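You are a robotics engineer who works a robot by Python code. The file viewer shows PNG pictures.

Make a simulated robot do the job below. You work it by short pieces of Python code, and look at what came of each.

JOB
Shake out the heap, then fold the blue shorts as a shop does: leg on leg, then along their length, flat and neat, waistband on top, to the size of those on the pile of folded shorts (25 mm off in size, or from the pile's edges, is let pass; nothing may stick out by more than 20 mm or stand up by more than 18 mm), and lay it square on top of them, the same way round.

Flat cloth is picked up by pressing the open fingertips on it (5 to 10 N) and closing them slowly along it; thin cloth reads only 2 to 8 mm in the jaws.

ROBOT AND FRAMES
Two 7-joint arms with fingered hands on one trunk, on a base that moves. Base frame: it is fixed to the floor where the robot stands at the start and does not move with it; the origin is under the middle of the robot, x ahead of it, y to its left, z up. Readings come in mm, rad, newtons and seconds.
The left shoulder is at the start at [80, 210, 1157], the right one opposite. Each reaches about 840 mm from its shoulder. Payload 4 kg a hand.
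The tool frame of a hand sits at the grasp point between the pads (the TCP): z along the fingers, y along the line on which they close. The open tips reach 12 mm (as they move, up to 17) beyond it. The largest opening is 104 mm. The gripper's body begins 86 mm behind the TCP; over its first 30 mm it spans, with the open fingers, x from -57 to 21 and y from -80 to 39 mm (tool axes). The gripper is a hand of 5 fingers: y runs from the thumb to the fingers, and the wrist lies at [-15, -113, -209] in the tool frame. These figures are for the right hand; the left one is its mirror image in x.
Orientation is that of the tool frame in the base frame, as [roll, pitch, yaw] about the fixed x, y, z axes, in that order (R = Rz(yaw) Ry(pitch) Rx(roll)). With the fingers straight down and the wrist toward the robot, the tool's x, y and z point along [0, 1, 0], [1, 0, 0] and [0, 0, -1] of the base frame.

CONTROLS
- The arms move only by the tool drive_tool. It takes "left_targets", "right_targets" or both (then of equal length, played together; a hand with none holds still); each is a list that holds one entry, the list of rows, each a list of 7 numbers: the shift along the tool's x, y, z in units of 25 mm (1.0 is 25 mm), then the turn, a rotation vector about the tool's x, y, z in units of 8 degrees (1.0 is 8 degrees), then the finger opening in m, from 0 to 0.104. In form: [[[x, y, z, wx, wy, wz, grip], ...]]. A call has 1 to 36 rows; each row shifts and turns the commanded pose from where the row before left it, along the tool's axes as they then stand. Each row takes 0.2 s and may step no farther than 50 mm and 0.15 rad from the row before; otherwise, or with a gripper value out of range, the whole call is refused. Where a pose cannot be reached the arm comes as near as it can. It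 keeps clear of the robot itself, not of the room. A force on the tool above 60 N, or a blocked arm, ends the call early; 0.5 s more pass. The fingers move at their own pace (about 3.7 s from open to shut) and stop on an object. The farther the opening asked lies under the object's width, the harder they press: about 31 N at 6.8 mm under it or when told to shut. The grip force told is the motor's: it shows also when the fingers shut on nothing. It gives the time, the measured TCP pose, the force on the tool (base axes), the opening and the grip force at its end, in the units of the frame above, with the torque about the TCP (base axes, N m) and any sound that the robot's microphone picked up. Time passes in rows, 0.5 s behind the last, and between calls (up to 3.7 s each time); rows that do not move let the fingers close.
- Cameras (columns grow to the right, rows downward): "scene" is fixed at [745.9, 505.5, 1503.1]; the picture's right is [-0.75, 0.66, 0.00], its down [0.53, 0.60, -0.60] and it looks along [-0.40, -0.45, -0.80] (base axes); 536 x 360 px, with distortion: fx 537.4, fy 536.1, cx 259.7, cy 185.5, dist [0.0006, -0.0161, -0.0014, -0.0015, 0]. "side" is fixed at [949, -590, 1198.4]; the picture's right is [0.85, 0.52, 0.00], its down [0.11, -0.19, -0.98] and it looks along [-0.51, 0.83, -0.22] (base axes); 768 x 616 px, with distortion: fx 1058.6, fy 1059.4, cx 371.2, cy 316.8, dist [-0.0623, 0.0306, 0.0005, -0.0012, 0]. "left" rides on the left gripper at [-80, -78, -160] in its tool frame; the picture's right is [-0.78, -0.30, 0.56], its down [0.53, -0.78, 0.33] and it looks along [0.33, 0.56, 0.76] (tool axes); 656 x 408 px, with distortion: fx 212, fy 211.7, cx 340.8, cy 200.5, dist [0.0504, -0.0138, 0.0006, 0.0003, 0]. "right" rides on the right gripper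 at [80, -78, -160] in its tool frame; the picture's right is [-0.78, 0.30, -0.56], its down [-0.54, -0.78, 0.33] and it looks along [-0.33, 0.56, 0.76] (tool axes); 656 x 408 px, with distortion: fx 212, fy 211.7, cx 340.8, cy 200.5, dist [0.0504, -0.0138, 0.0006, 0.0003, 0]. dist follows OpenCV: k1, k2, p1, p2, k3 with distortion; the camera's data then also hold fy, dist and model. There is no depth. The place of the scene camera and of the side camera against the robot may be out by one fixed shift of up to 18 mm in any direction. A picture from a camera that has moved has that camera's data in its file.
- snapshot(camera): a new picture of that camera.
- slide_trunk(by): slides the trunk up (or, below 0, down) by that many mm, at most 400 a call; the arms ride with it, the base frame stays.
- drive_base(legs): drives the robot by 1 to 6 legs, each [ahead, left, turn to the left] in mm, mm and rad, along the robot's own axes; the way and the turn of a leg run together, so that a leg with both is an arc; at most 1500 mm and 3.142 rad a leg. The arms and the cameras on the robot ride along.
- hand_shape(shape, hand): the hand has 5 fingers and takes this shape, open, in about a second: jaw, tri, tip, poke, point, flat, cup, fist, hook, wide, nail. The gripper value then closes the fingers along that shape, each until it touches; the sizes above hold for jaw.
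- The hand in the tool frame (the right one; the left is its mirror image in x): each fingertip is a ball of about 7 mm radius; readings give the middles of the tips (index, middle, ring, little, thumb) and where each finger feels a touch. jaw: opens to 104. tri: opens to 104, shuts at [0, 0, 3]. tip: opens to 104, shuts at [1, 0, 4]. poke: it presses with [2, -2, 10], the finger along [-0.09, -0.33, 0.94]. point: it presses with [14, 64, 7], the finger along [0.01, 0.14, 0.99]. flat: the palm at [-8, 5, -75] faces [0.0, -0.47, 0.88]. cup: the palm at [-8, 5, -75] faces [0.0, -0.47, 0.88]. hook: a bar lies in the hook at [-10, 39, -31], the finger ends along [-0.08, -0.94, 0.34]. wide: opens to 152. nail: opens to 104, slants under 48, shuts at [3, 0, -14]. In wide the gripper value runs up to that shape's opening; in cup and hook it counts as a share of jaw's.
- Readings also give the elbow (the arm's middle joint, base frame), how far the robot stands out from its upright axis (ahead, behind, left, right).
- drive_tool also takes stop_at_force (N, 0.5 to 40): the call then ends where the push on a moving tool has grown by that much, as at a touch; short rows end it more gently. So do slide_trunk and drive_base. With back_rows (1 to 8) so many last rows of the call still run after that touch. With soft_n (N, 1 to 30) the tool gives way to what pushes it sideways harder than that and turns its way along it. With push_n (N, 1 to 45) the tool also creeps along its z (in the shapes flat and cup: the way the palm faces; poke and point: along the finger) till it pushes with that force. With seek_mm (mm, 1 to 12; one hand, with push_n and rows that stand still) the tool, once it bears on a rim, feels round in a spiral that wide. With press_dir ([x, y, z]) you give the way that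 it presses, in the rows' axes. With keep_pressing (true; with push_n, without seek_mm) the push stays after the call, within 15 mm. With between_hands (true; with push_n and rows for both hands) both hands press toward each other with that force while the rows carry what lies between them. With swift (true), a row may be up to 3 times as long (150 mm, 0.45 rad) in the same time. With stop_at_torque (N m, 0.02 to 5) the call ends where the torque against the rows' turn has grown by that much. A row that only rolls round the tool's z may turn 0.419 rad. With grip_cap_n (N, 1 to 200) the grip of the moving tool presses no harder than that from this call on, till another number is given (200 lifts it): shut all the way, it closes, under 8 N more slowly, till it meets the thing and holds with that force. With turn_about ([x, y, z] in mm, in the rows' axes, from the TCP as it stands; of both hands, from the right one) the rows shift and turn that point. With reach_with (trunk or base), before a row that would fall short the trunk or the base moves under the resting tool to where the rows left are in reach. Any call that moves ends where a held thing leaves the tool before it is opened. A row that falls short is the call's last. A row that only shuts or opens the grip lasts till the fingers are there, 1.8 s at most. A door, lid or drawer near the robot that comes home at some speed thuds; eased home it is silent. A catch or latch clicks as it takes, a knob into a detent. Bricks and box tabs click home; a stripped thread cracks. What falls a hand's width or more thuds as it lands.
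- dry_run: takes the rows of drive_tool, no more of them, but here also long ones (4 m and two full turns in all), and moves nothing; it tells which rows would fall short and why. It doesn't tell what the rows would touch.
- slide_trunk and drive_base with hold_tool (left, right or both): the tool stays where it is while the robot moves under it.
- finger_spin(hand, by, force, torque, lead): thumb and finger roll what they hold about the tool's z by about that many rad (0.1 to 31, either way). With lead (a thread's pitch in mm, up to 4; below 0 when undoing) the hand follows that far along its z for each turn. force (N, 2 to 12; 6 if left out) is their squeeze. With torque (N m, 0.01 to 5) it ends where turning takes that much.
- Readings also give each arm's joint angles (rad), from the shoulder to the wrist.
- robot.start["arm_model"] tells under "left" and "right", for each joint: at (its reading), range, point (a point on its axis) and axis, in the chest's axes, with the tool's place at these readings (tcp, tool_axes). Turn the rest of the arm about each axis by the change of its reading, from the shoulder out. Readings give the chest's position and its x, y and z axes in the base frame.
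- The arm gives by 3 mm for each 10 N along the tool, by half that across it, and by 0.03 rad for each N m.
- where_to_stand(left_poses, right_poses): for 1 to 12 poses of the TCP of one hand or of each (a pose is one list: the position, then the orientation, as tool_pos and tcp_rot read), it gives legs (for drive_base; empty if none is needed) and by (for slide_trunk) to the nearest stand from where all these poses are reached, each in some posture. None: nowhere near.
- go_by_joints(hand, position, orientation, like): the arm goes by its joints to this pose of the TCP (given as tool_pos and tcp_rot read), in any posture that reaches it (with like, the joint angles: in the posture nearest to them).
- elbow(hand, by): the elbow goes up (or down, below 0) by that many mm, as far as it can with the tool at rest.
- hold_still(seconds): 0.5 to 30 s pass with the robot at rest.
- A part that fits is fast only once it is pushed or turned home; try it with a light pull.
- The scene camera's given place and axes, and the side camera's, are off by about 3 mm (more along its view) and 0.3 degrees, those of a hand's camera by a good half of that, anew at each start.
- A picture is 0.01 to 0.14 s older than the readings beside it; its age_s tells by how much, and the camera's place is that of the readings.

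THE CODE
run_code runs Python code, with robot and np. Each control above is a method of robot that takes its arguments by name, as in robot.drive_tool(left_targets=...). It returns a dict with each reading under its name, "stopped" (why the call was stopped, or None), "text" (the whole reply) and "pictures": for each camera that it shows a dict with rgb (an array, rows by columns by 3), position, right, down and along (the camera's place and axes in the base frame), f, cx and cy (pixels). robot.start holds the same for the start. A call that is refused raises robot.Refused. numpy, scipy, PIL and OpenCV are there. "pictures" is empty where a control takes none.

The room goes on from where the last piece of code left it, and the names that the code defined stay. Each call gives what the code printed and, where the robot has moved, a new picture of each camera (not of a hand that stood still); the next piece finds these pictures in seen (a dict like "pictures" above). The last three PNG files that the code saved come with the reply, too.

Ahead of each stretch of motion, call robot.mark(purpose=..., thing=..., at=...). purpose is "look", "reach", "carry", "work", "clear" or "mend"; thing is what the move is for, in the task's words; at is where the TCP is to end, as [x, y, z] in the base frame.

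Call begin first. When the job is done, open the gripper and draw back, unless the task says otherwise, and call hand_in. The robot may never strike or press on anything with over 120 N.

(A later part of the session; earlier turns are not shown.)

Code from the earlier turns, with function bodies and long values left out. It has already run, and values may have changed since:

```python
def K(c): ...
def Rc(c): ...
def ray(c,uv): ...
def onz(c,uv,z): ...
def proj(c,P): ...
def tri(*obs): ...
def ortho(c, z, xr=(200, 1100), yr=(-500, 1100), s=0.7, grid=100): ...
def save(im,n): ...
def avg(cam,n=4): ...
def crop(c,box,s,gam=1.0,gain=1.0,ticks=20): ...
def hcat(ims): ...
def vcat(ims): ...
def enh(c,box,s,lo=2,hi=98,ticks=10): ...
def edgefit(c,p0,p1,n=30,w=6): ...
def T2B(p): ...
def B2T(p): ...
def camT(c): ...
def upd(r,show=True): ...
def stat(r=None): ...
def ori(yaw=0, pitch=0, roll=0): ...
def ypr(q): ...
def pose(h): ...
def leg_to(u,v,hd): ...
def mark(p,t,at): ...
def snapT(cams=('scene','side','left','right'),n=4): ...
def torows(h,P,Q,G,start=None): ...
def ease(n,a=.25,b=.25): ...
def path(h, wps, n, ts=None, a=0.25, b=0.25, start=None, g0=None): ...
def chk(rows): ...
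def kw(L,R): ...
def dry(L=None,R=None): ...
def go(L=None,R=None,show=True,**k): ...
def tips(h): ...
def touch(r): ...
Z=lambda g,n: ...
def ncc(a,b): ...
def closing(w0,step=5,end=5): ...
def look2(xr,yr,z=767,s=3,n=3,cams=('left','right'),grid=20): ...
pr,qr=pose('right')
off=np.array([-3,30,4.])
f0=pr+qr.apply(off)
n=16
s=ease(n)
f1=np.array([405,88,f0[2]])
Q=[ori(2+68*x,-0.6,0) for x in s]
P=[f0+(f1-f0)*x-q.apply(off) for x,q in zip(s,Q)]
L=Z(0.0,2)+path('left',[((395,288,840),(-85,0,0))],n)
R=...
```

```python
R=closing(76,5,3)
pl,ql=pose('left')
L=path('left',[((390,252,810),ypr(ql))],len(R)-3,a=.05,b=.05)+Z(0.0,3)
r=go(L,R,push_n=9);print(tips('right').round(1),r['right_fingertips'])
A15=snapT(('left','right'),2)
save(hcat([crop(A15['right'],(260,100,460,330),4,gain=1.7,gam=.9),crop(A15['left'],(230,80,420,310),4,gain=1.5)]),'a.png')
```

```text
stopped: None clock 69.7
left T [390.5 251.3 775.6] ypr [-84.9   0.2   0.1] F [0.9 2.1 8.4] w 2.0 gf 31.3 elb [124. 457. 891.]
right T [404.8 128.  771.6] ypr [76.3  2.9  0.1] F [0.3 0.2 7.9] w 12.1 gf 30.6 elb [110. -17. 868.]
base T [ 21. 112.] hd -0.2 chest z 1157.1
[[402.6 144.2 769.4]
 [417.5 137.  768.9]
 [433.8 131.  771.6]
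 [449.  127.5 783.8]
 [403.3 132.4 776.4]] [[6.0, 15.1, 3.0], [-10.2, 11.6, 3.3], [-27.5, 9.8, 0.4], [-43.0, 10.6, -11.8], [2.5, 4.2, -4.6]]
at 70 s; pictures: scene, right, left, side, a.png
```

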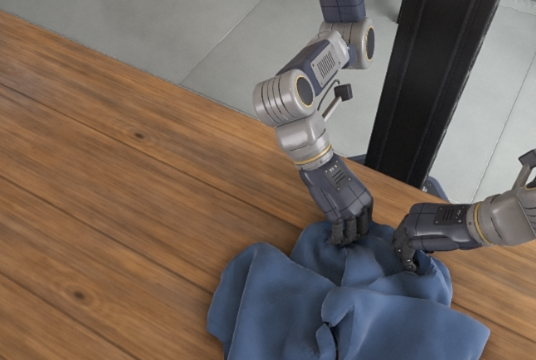

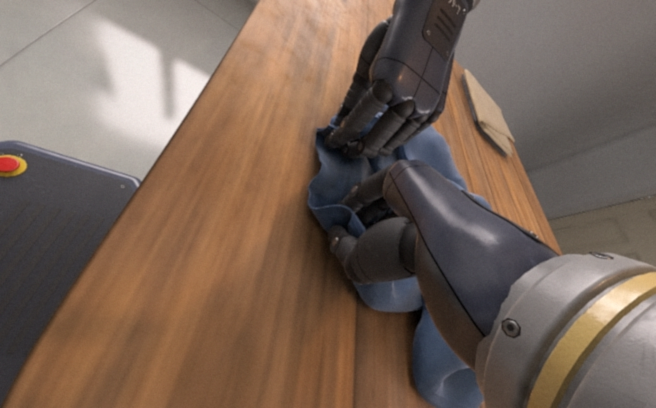

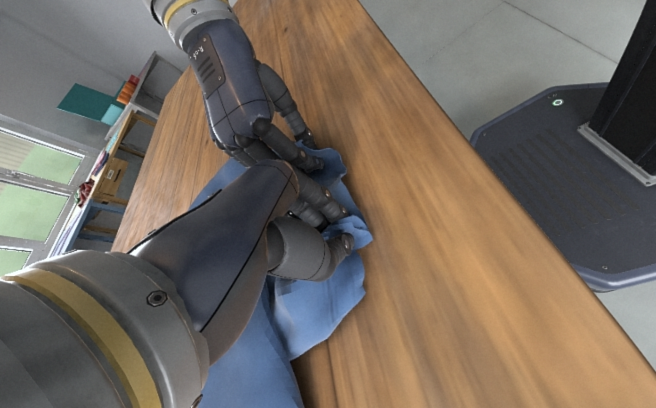

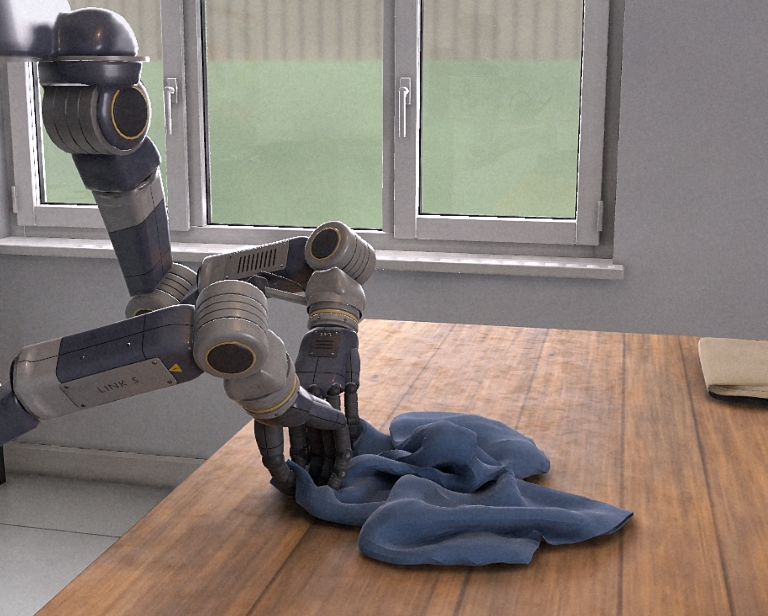

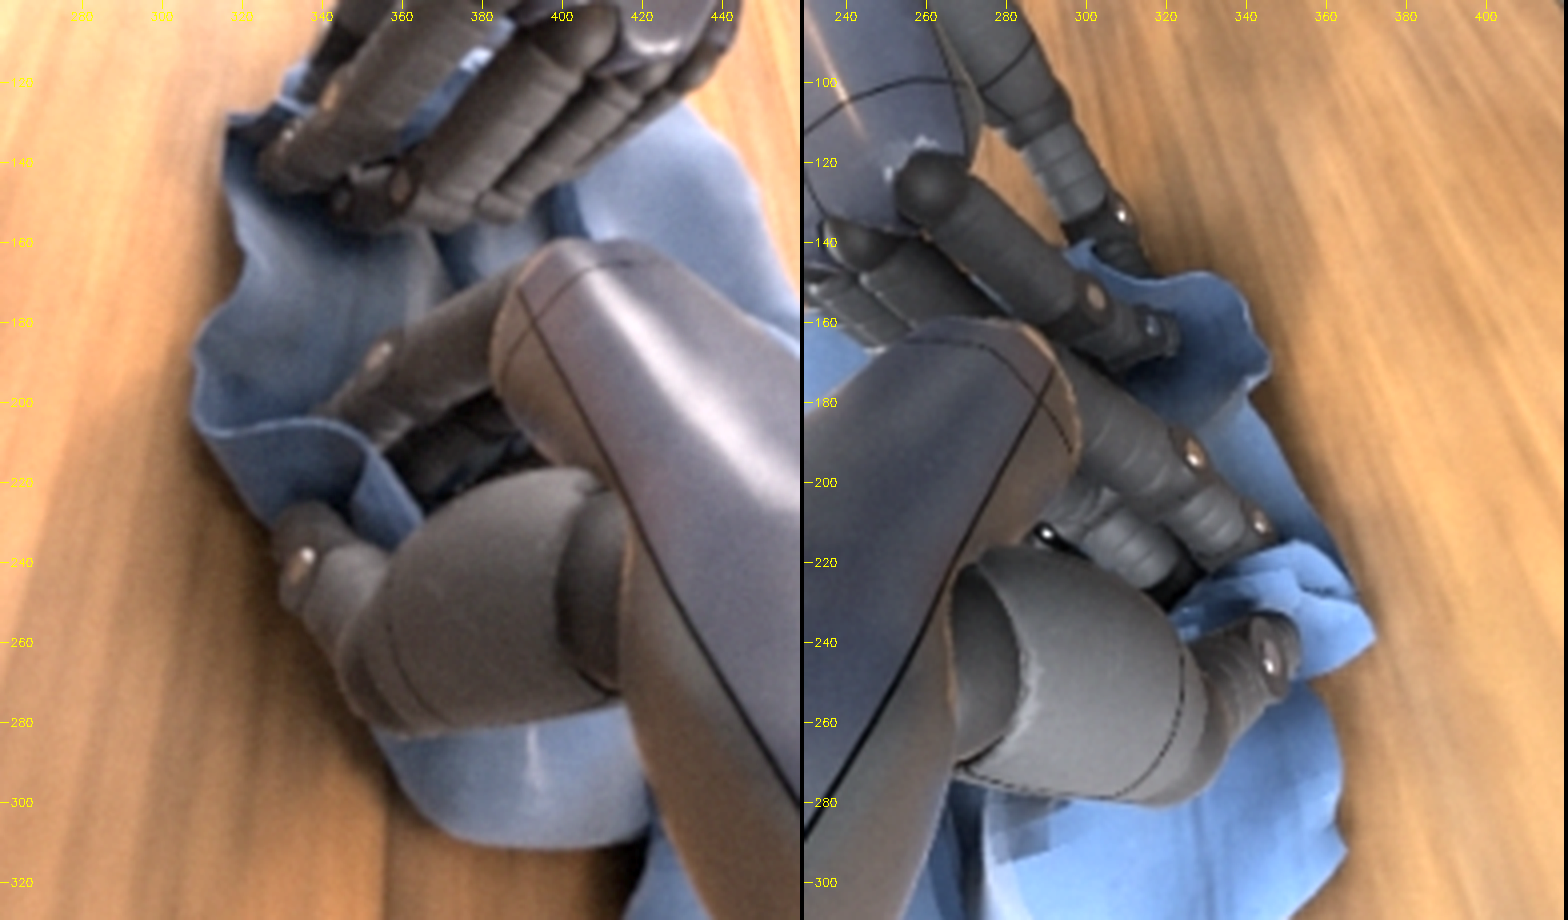

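```python
L=path('left',[((400,250,840),(-82,0,0)),((470,187,1060),(-72,0,0))],12)
R=path('right',[((408,115,840),(76,1,0)),((475,37,1060),(72,0,0))],12)
dry(L,R)
mark('work','shake out the blue shorts',[475,37,1300])
r=go(L,R)
if r['stopped'] is None: r=upd(robot.slide_trunk(by=240))
```

```text
steps [(np.float64(34.8), np.float64(0.026)), (np.float64(35.5), np.float64(0.015))]
every row is in reach
left fingertips at the last pose, as now bent (base frame): [[393.0, 310.0, 1051.0], [406.0, 323.0, 1052.0], [413.0, 336.0, 1058.0], [426.0, 345.0, 1068.0], [388.0, 323.0, 1056.0]]
right fingertips at the last pose, as now bent (base frame): [[433.0, 200.0, 1053.0], [451.0, 197.0, 1054.0], [468.0, 194.0, 1057.0], [483.0, 197.0, 1069.0], [436.0, 189.0, 1061.0]]
stopped: None clock 73.4
left T [ 470.5  184.  1056.6] ypr [-72.6   0.   -0.3] F [-0.1 -2.9 -1.9] w 2.0 gf 30.8 elb [ 337.  481. 1057.]
right T [ 475.6   38.3 1056.7] ypr [72.1 -0.8  0.2] F [-0.6  1.6 -0.3] w 2.7 gf 30.5 elb [ 350. -186. 1010.]
base T [ 21. 111.] hd -0.2 chest z 1157.3
stopped: None clock 76.9
left T [ 471.3  185.2 1294.9] ypr [-72.6   0.   -0.3] F [ 1.6 -3.4 -2.6] w 2.0 gf 31.1 elb [ 335.  484. 1297.]
right T [ 476.4   39.4 1296.7] ypr [72.2 -0.7  0.3] F [-0.1  1.2 -2. ] w 2.7 gf 30.7 elb [ 350. -186. 1250.]
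base T [ 21. 111.] hd -0.2 chest z 1397.7
at 77 s; pictures: scene, right, left, side
```

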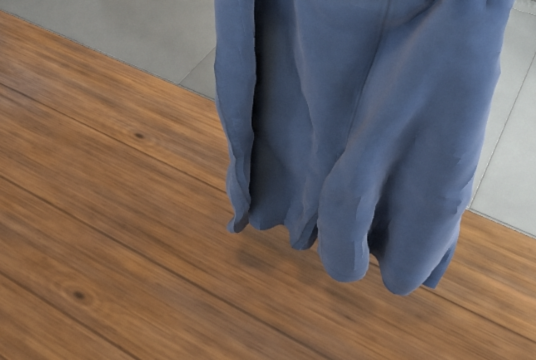

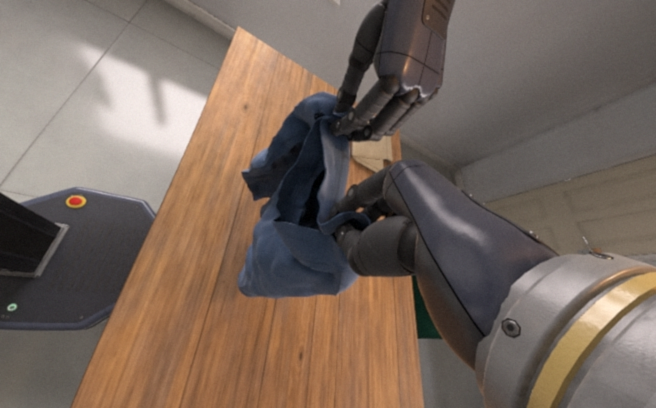

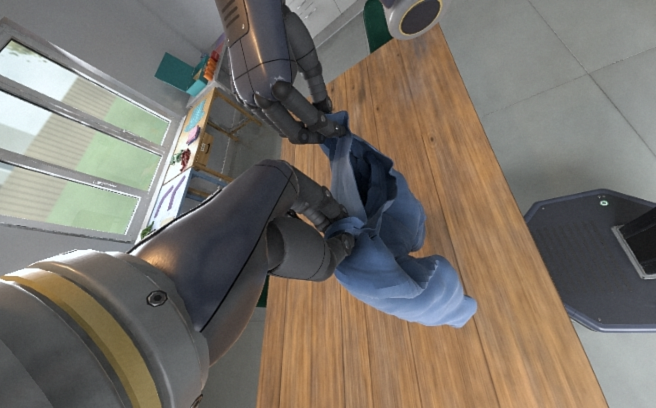

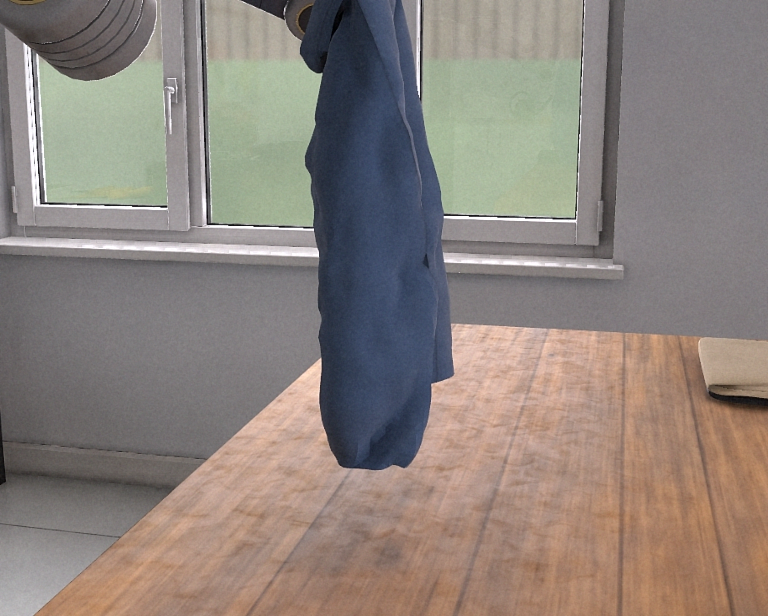

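```python
A16=snapT(n=3)
save(hcat([crop(A16['right'],(220,70,420,310),4.2,gain=1.7,gam=.8),crop(A16['left'],(280,90,490,340),4,gain=1.4,gam=.9)]),'a.png')
save(hcat([crop(A16['scene'],(200,0,530,310),3,gain=1.5,gam=.9),crop(A16['side'],(280,0,480,490),2,gain=1.7,gam=.8)]),'b.png')
print(tri((A16['scene'],(232,231)),(A16['side'],(372,468))))
print(tri((A16['scene'],(432,287)),(A16['left'],(468,324))))
print(tri((A16['scene'],(398,294)),(A16['side'],(445,380))))
```

```text
(array([525.2,   9.3, 856.4]), [13.6, 13.6])
(array([449.6, 289.1, 803.7]), [0.7, 0.7])
(array([533.1, 250.3, 881.1]), [5.8, 5.8])
at 82 s; pictures: a.png, b.png
```

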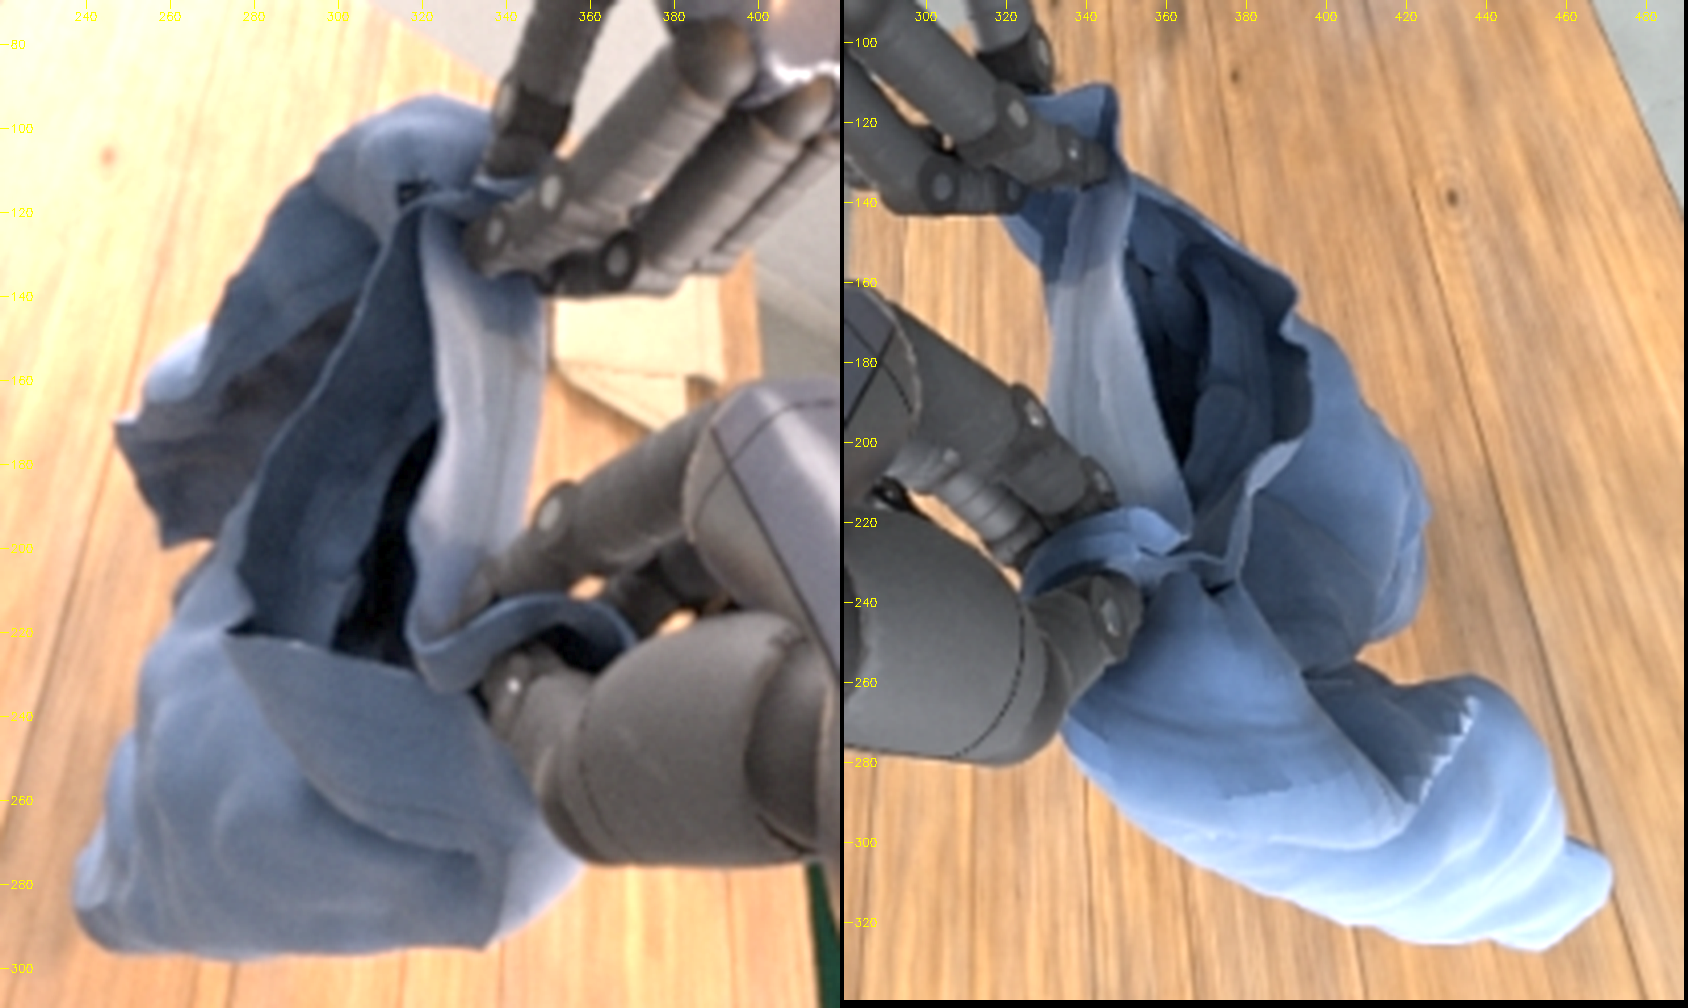

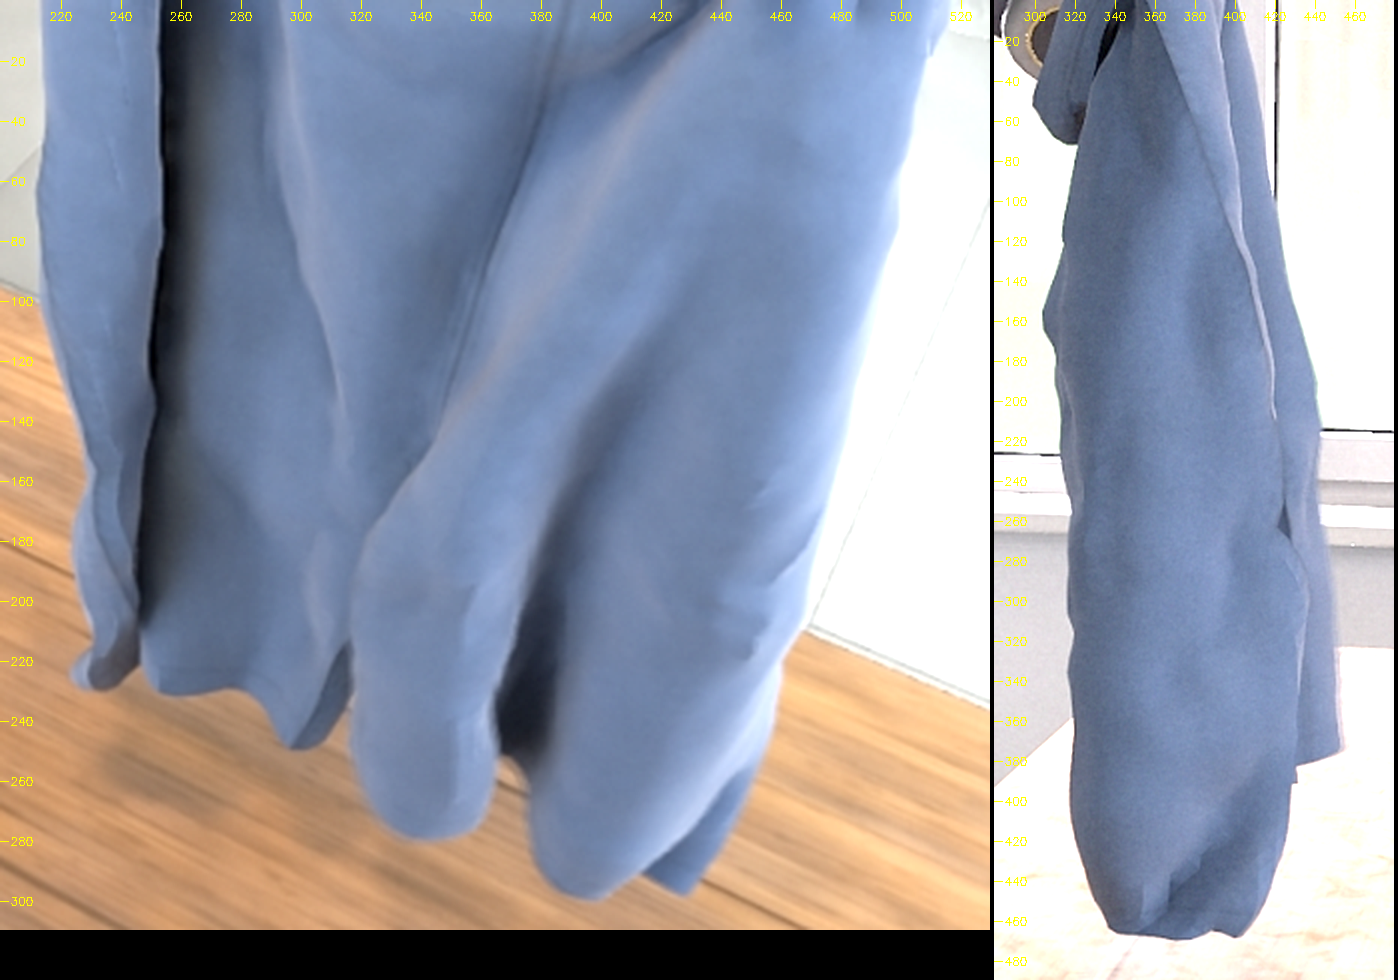

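```python
mark('work','shake out the blue shorts',[575,39,1297])
r=upd(robot.drive_base(legs=[leg_to(120,111,0)]))
def seq(h,pts,es,g=0.0):
    return torows(h,[np.array(p,float) for p in pts],[ori(*e) for e in es],[g]*len(pts))
pl,ql=pose('left');pr,qr=pose('right')
D=np.array([[20,0,100],[20,0,100],[-10,0,5],[-10,0,5],[10,0,100],[10,0,100],[-30,0,5],[-40,0,5]],float)
yl=np.linspace(ypr(ql)[0],-75,len(D));yr=np.linspace(ypr(qr)[0],55,len(D))
L=seq('left',pl+D,[(y,0,0) for y in yl]);R=seq('right',pr+D,[(y,0,0) for y in yr])
dry(L,R)
r=go(L,R,swift=True)
```

```text
stopped: None clock 84.2
left T [ 569.9  187.9 1296.1] ypr [-71.8  -0.3  -0.3] F [ 1.3 -2.4 -1.5] w 2.0 gf 30.9 elb [ 432.  486. 1299.]
right T [ 575.6   42.2 1296.6] ypr [72.5 -0.5  0.2] F [-0.9  2.   0.4] w 2.7 gf 31.6 elb [ 451. -185. 1250.]
base T [122. 111.] hd 0.3 chest z 1397.7
steps [(np.float64(103.1), np.float64(0.008)), (np.float64(103.1), np.float64(0.044))]
every row is in reach
left fingertips at the last pose, as now bent (base frame): [[446.0, 330.0, 1296.0], [459.0, 341.0, 1296.0], [468.0, 354.0, 1303.0], [481.0, 364.0, 1313.0], [442.0, 344.0, 1301.0]]
right fingertips at the last pose, as now bent (base frame): [[489.0, 222.0, 1297.0], [509.0, 212.0, 1299.0], [522.0, 204.0, 1302.0], [537.0, 200.0, 1314.0], [498.0, 216.0, 1307.0]]
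stopped: None clock 86.4
left T [ 528.5  188.2 1301.2] ypr [-74.7   0.1   0.3] F [ 1.2 -1.5 -1.8] w 2.0 gf 30.7 elb [ 421.  503. 1305.]
right T [ 534.8   42.3 1302.1] ypr [55.3  0.2 -0.1] F [-0.4  2.4  1.5] w 2.7 gf 31.0 elb [ 430. -274. 1305.]
base T [122. 111.] hd 0.3 chest z 1397.3
at 87 s; pictures: scene, right, left, side
```

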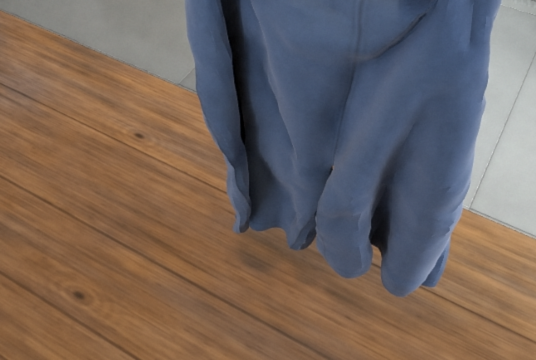

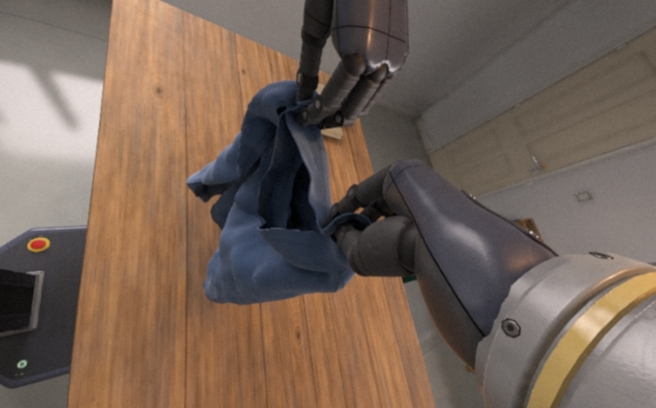

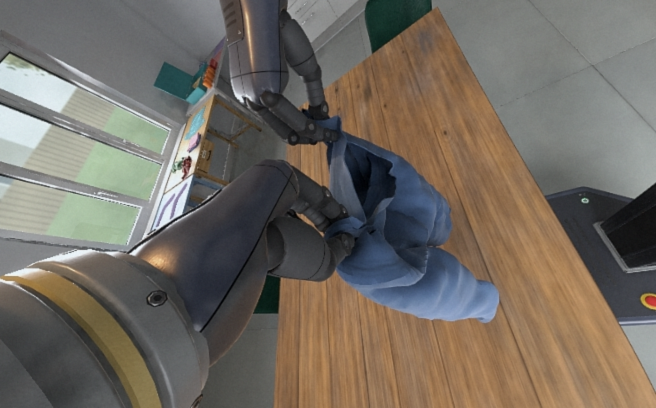

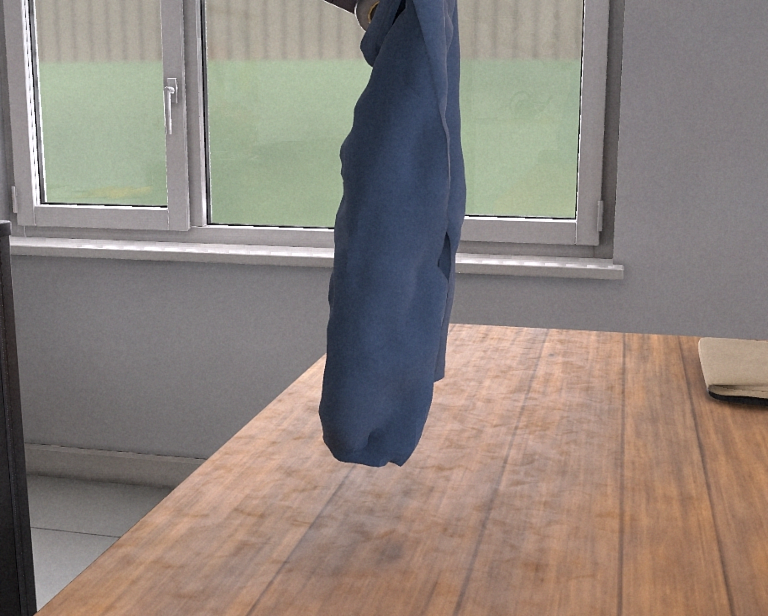

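```python
A17=snapT(n=2)
save(hcat([A17['scene']['rgb'],A17['side']['rgb']]),'a.png')
pl,ql=pose('left');pr,qr=pose('right')
U=[590,700,780,770,690,580,480,410,375];Zs=[1305,1320,1330,1280,1170,1040,920,845,815]
L=seq('left',[(u,186,z) for u,z in zip(U,Zs)],[(y,0,0) for y in np.linspace(-75,-82,9)])
R=seq('right',[(u+5,38,z) for u,z in zip(U,Zs)],[(y,0,0) for y in np.linspace(55,72,9)])
dry(L,R)
```

```text
steps [(np.float64(170.3), np.float64(0.015)), (np.float64(170.3), np.float64(0.037))]
every row is in reach
left fingertips at the last pose, as now bent (base frame): [[298.0, 280.0, 810.0], [312.0, 289.0, 810.0], [323.0, 301.0, 817.0], [337.0, 309.0, 827.0], [295.0, 294.0, 815.0]]
right fingertips at the last pose, as now bent (base frame): [[339.0, 167.0, 810.0], [361.0, 163.0, 812.0], [376.0, 159.0, 815.0], [391.0, 160.0, 827.0], [349.0, 164.0, 820.0]]
at 92 s; pictures: scene, side, a.png
```

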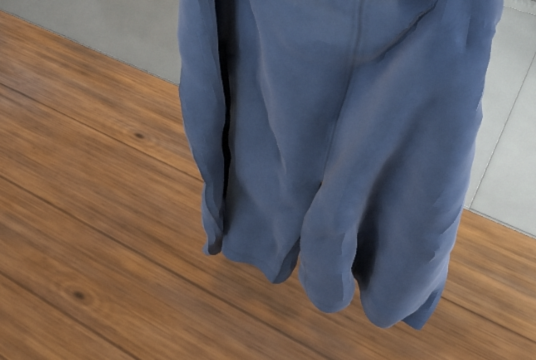

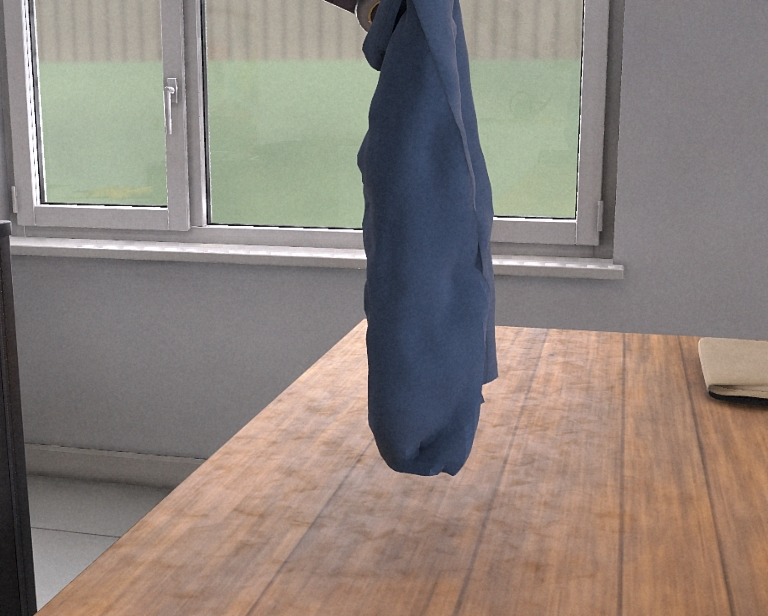

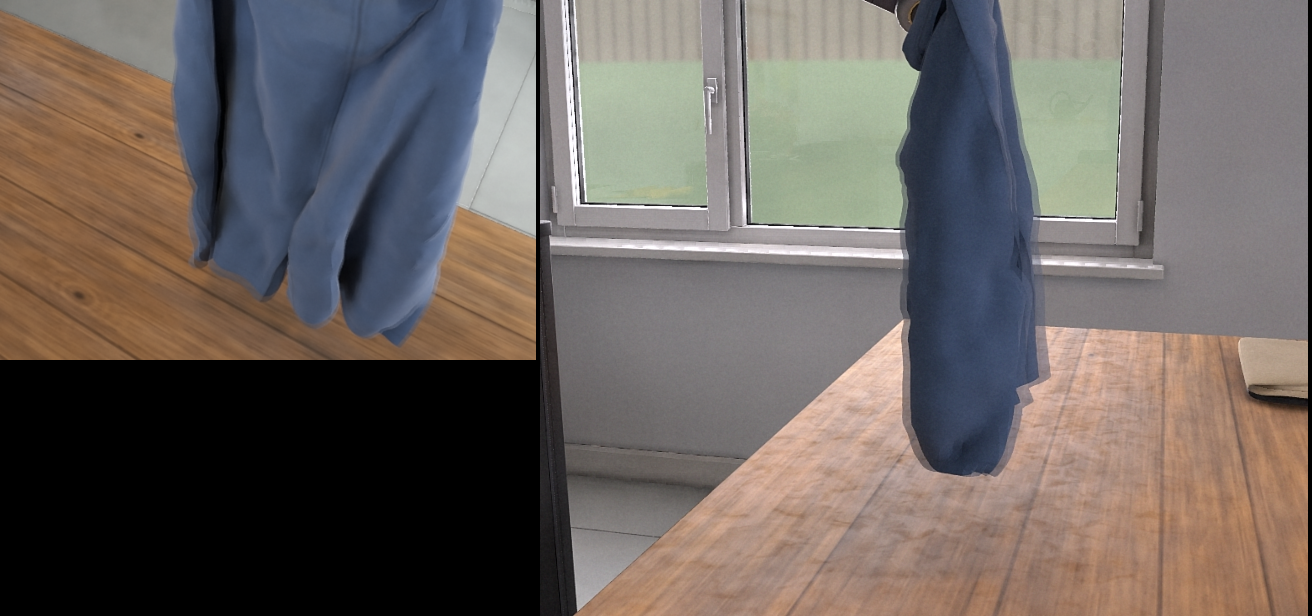

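```python
U=[590,700,780,775,700,600,505,440,400,380];Zs=[1305,1320,1325,1275,1165,1060,955,875,830,812]
L=seq('left',[(u,186,z) for u,z in zip(U,Zs)],[(y,0,0) for y in np.linspace(-75,-82,10)])
R=seq('right',[(u+5,38,z) for u,z in zip(U,Zs)],[(y,0,0) for y in np.linspace(55,72,10)])
print(chk(L),chk(R))
mark('work','lay the blue shorts out flat',[385,38,812])
r=go(L,R,swift=True)
A18=look2((280,950),(-250,450),s=.95,n=2,cams=('scene','left'),grid=50)
```

```text
(np.float64(145.0), np.float64(0.014)) (np.float64(145.0), np.float64(0.033))
stopped: None clock 96.2
left T [376.8 184.4 812.7] ypr [-82.    0.2   0.1] F [ 0.4 -3.   0.3] w 2.0 gf 30.7 elb [ 193.  498. 1156.]
right T [382.7  37.4 812.1] ypr [71.8 -0.3  0.1] F [0.6 3.  2. ] w 2.7 gf 30.3 elb [ 205. -289. 1164.]
base T [122. 111.] hd 0.3 chest z 1398.3
at 96 s; pictures: scene, right, left, side, o.png
```

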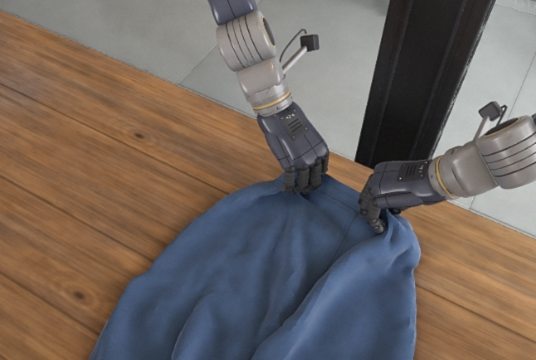

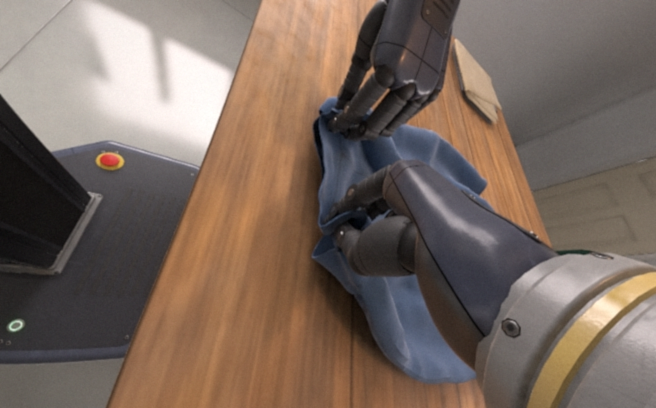

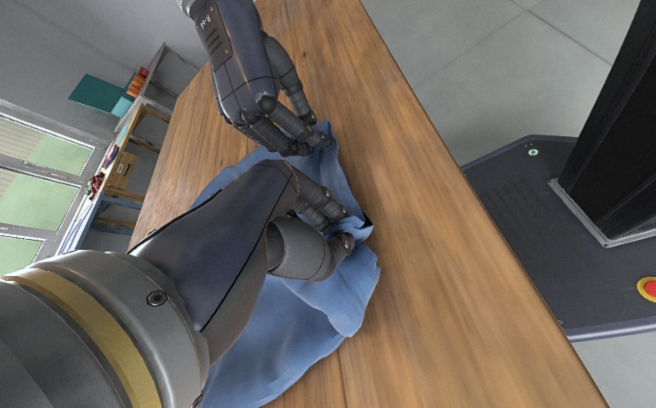

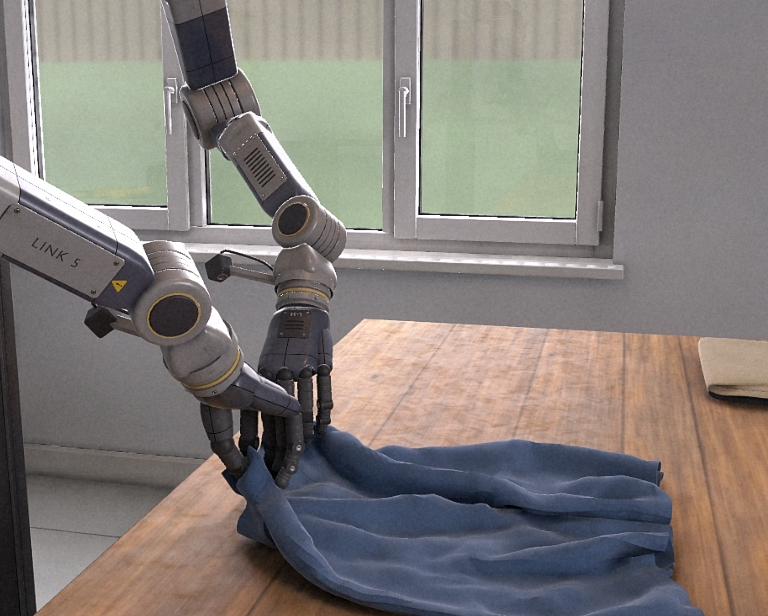

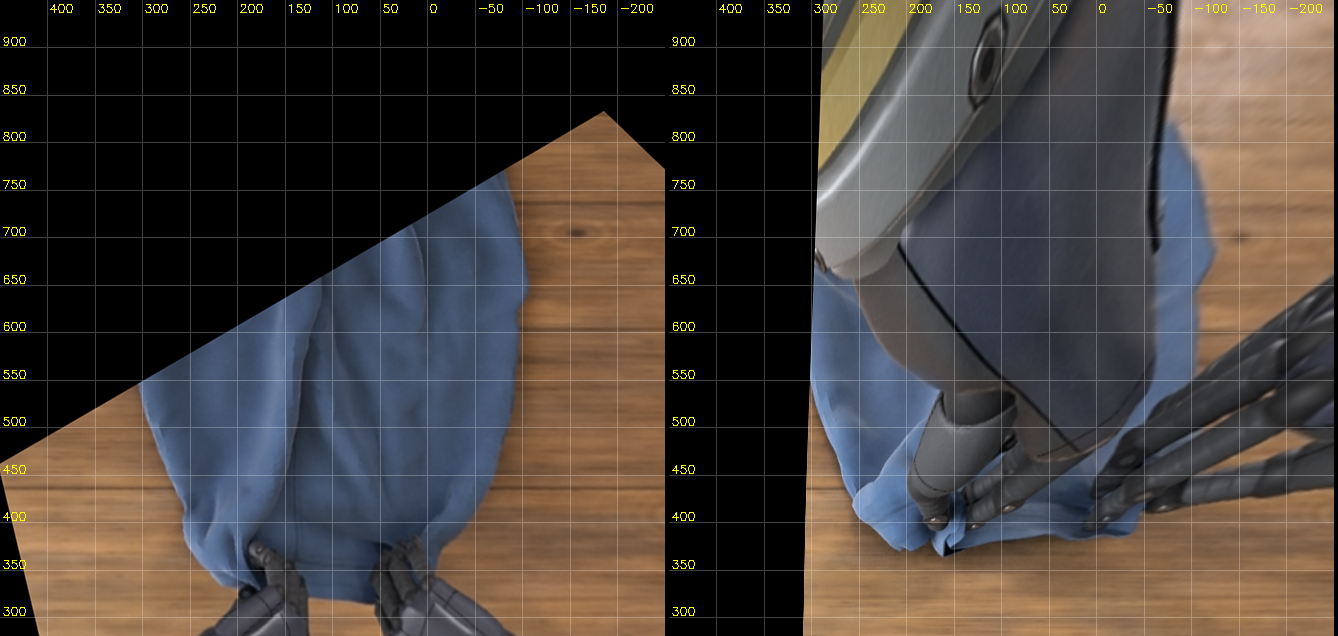

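```python
mark('work','lay the blue shorts out flat',[350,-5,774])
L=path('left',[((348,186,779),(-87,3,0))],5);R=path('right',[((352,38,779),(84,3,0))],5)
r=go(L,R)
n=16
def spread(n,w1):
    return [[0,-(w1/2/n)/25,0,0,0,0,max(w1*(i+1)/n,12)/1000] for i in range(n)]
r=go(Z(0.0,2)+spread(n,88),Z(0.0,2)+spread(n,88),push_n=4)
A19=look2((280,600),(-150,400),s=1.6,n=2,cams=('scene',),grid=50)
```

```text
stopped: None clock 97.6
left T [348.  185.8 779.2] ypr [-87.2   3.1  -0.1] F [ 0.6 -5.3  0.6] w 1.6 gf 31.0 elb [ 195.  497. 1155.]
right T [354.9  38.4 779.6] ypr [83.9  3.  -0.2] F [1.1 4.9 1.1] w 2.7 gf 31.5 elb [ 226. -289. 1165.]
base T [122. 111.] hd 0.3 chest z 1397.9
stopped: None clock 99.7
left T [348.  204.6 778.7] ypr [-87.2   2.9  -0.3] F [ 1.2 -1.8  0.6] w 31.6 gf 0.1 elb [ 191.  505. 1161.]
right T [354.5  22.7 778.6] ypr [84.   2.9 -0.1] F [-0.5 -0.   2. ] w 35.5 gf 9.3 elb [ 222. -296. 1170.]
base T [122. 111.] hd 0.3 chest z 1397.8
at 100 s; pictures: scene, right, left, side, o.png
```

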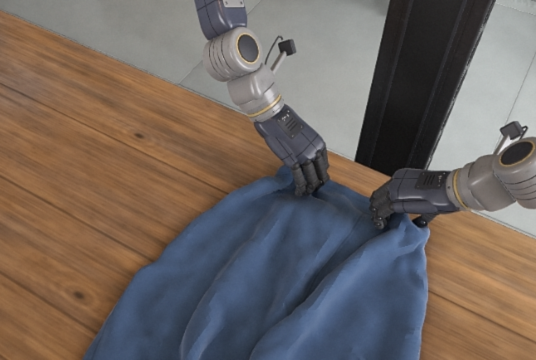

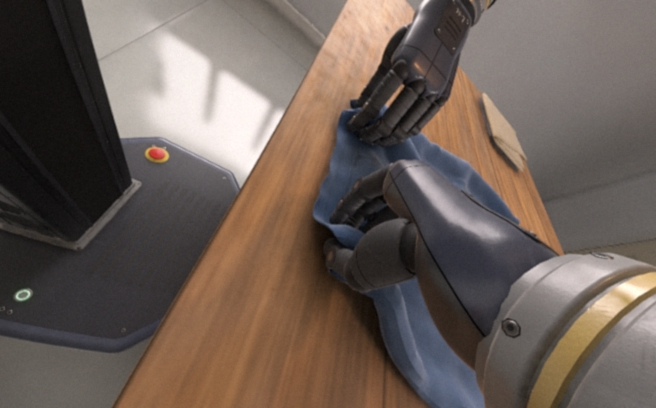

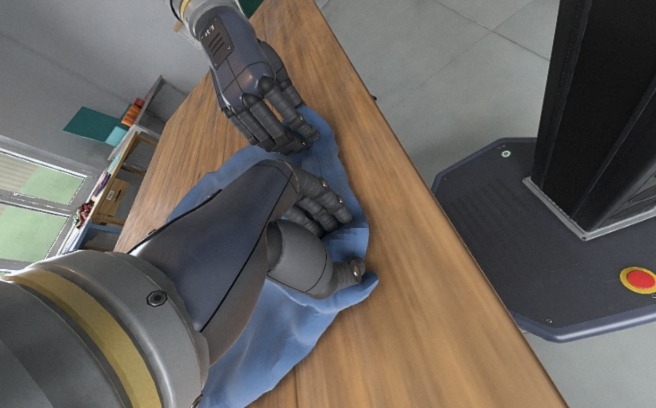

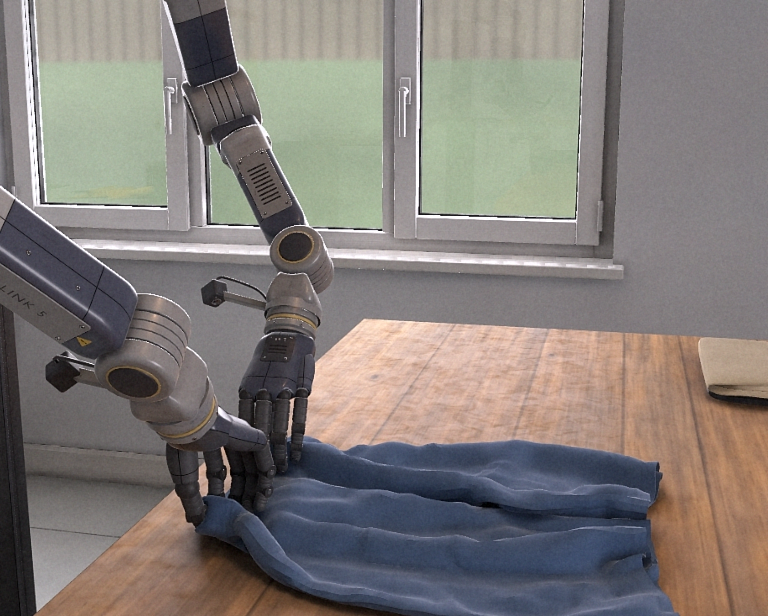

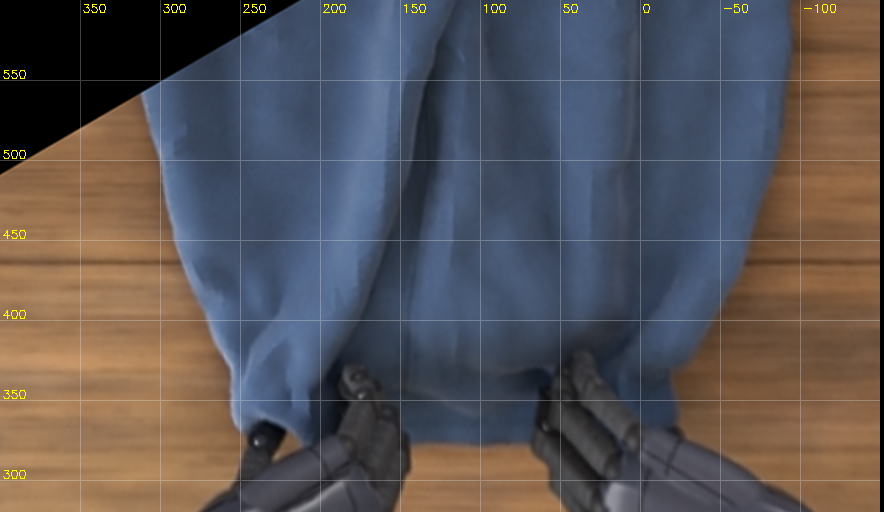

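```python
print(r['text'])
save(hcat([crop(A19['right'],(280,90,460,320),4.2,gain=1.8,gam=.8),crop(A19['left'],(250,90,420,340),4,gain=1.4,gam=.9)]),'a.png')
```

```text
clock: 99.7
left_tool_pos: [267.0, 302.8, 778.7]
left_tcp_rot: [3.091, 0.005, 0.366]
left_force: [1.7, -1.3, 0.6]
left_ft_torque: [0.46, 0.23, -0.09]
left_gripper_width: 31.6
left_gripper_force: 0.1
left_shape: jaw
left_fingertips: [[-5.8, 22.9, 4.4], [10.7, 23.0, 3.9], [27.2, 24.7, 0.3], [42.1, 26.0, -11.6], [0.0, -23.2, 4.3]]
left_joint angles: [1.557, 0.609, -2.545, 1.347, 1.424, -0.546, -1.527]
left_elbow: [24.0, 539.0, 1161.0]
right_tool_pos: [329.8, 132.0, 778.6]
right_tcp_rot: [3.091, 0.002, -2.929]
right_force: [-0.5, -0.2, 2.0]
right_ft_torque: [-0.1, -0.34, 0.14]
right_gripper_width: 35.5
right_gripper_force: 9.3
right_shape: jaw
right_fingertips: [[4.7, 27.3, 4.2], [-11.3, 27.8, 3.4], [-28.1, 23.1, 0.6], [-43.5, 25.3, -11.3], [1.5, -22.4, 2.0]]
right_joint angles: [1.421, 0.654, -2.569, 1.353, 1.487, -0.391, -1.419]
right_elbow: [303.0, -212.0, 1170.0]
right hand out of reach, approached as far as the arm can: row 8 (row 8: joint 3 at its end (1 is at the shoulder); short by 3.0 mm and 0.0 rad)
left joints allow a turn about the tool's z of: [3.84, 0.0]
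right joints allow a turn about the tool's z of: [0.0, -4.014]
trunk travel left (down, up): [-773.0, 67.0]
robot x, y, heading: [81.0, 143.7, 0.322]
stands out: [300.0, 270.0, 470.0, 480.0]
chest position: [83.2, 142.3, 1397.8]
chest axes: [[0.9488, 0.3157, -0.0012], [-0.3157, 0.9488, 0.0], [0.0011, 0.0004, 1.0]]
at 100 s; pictures: a.png
```

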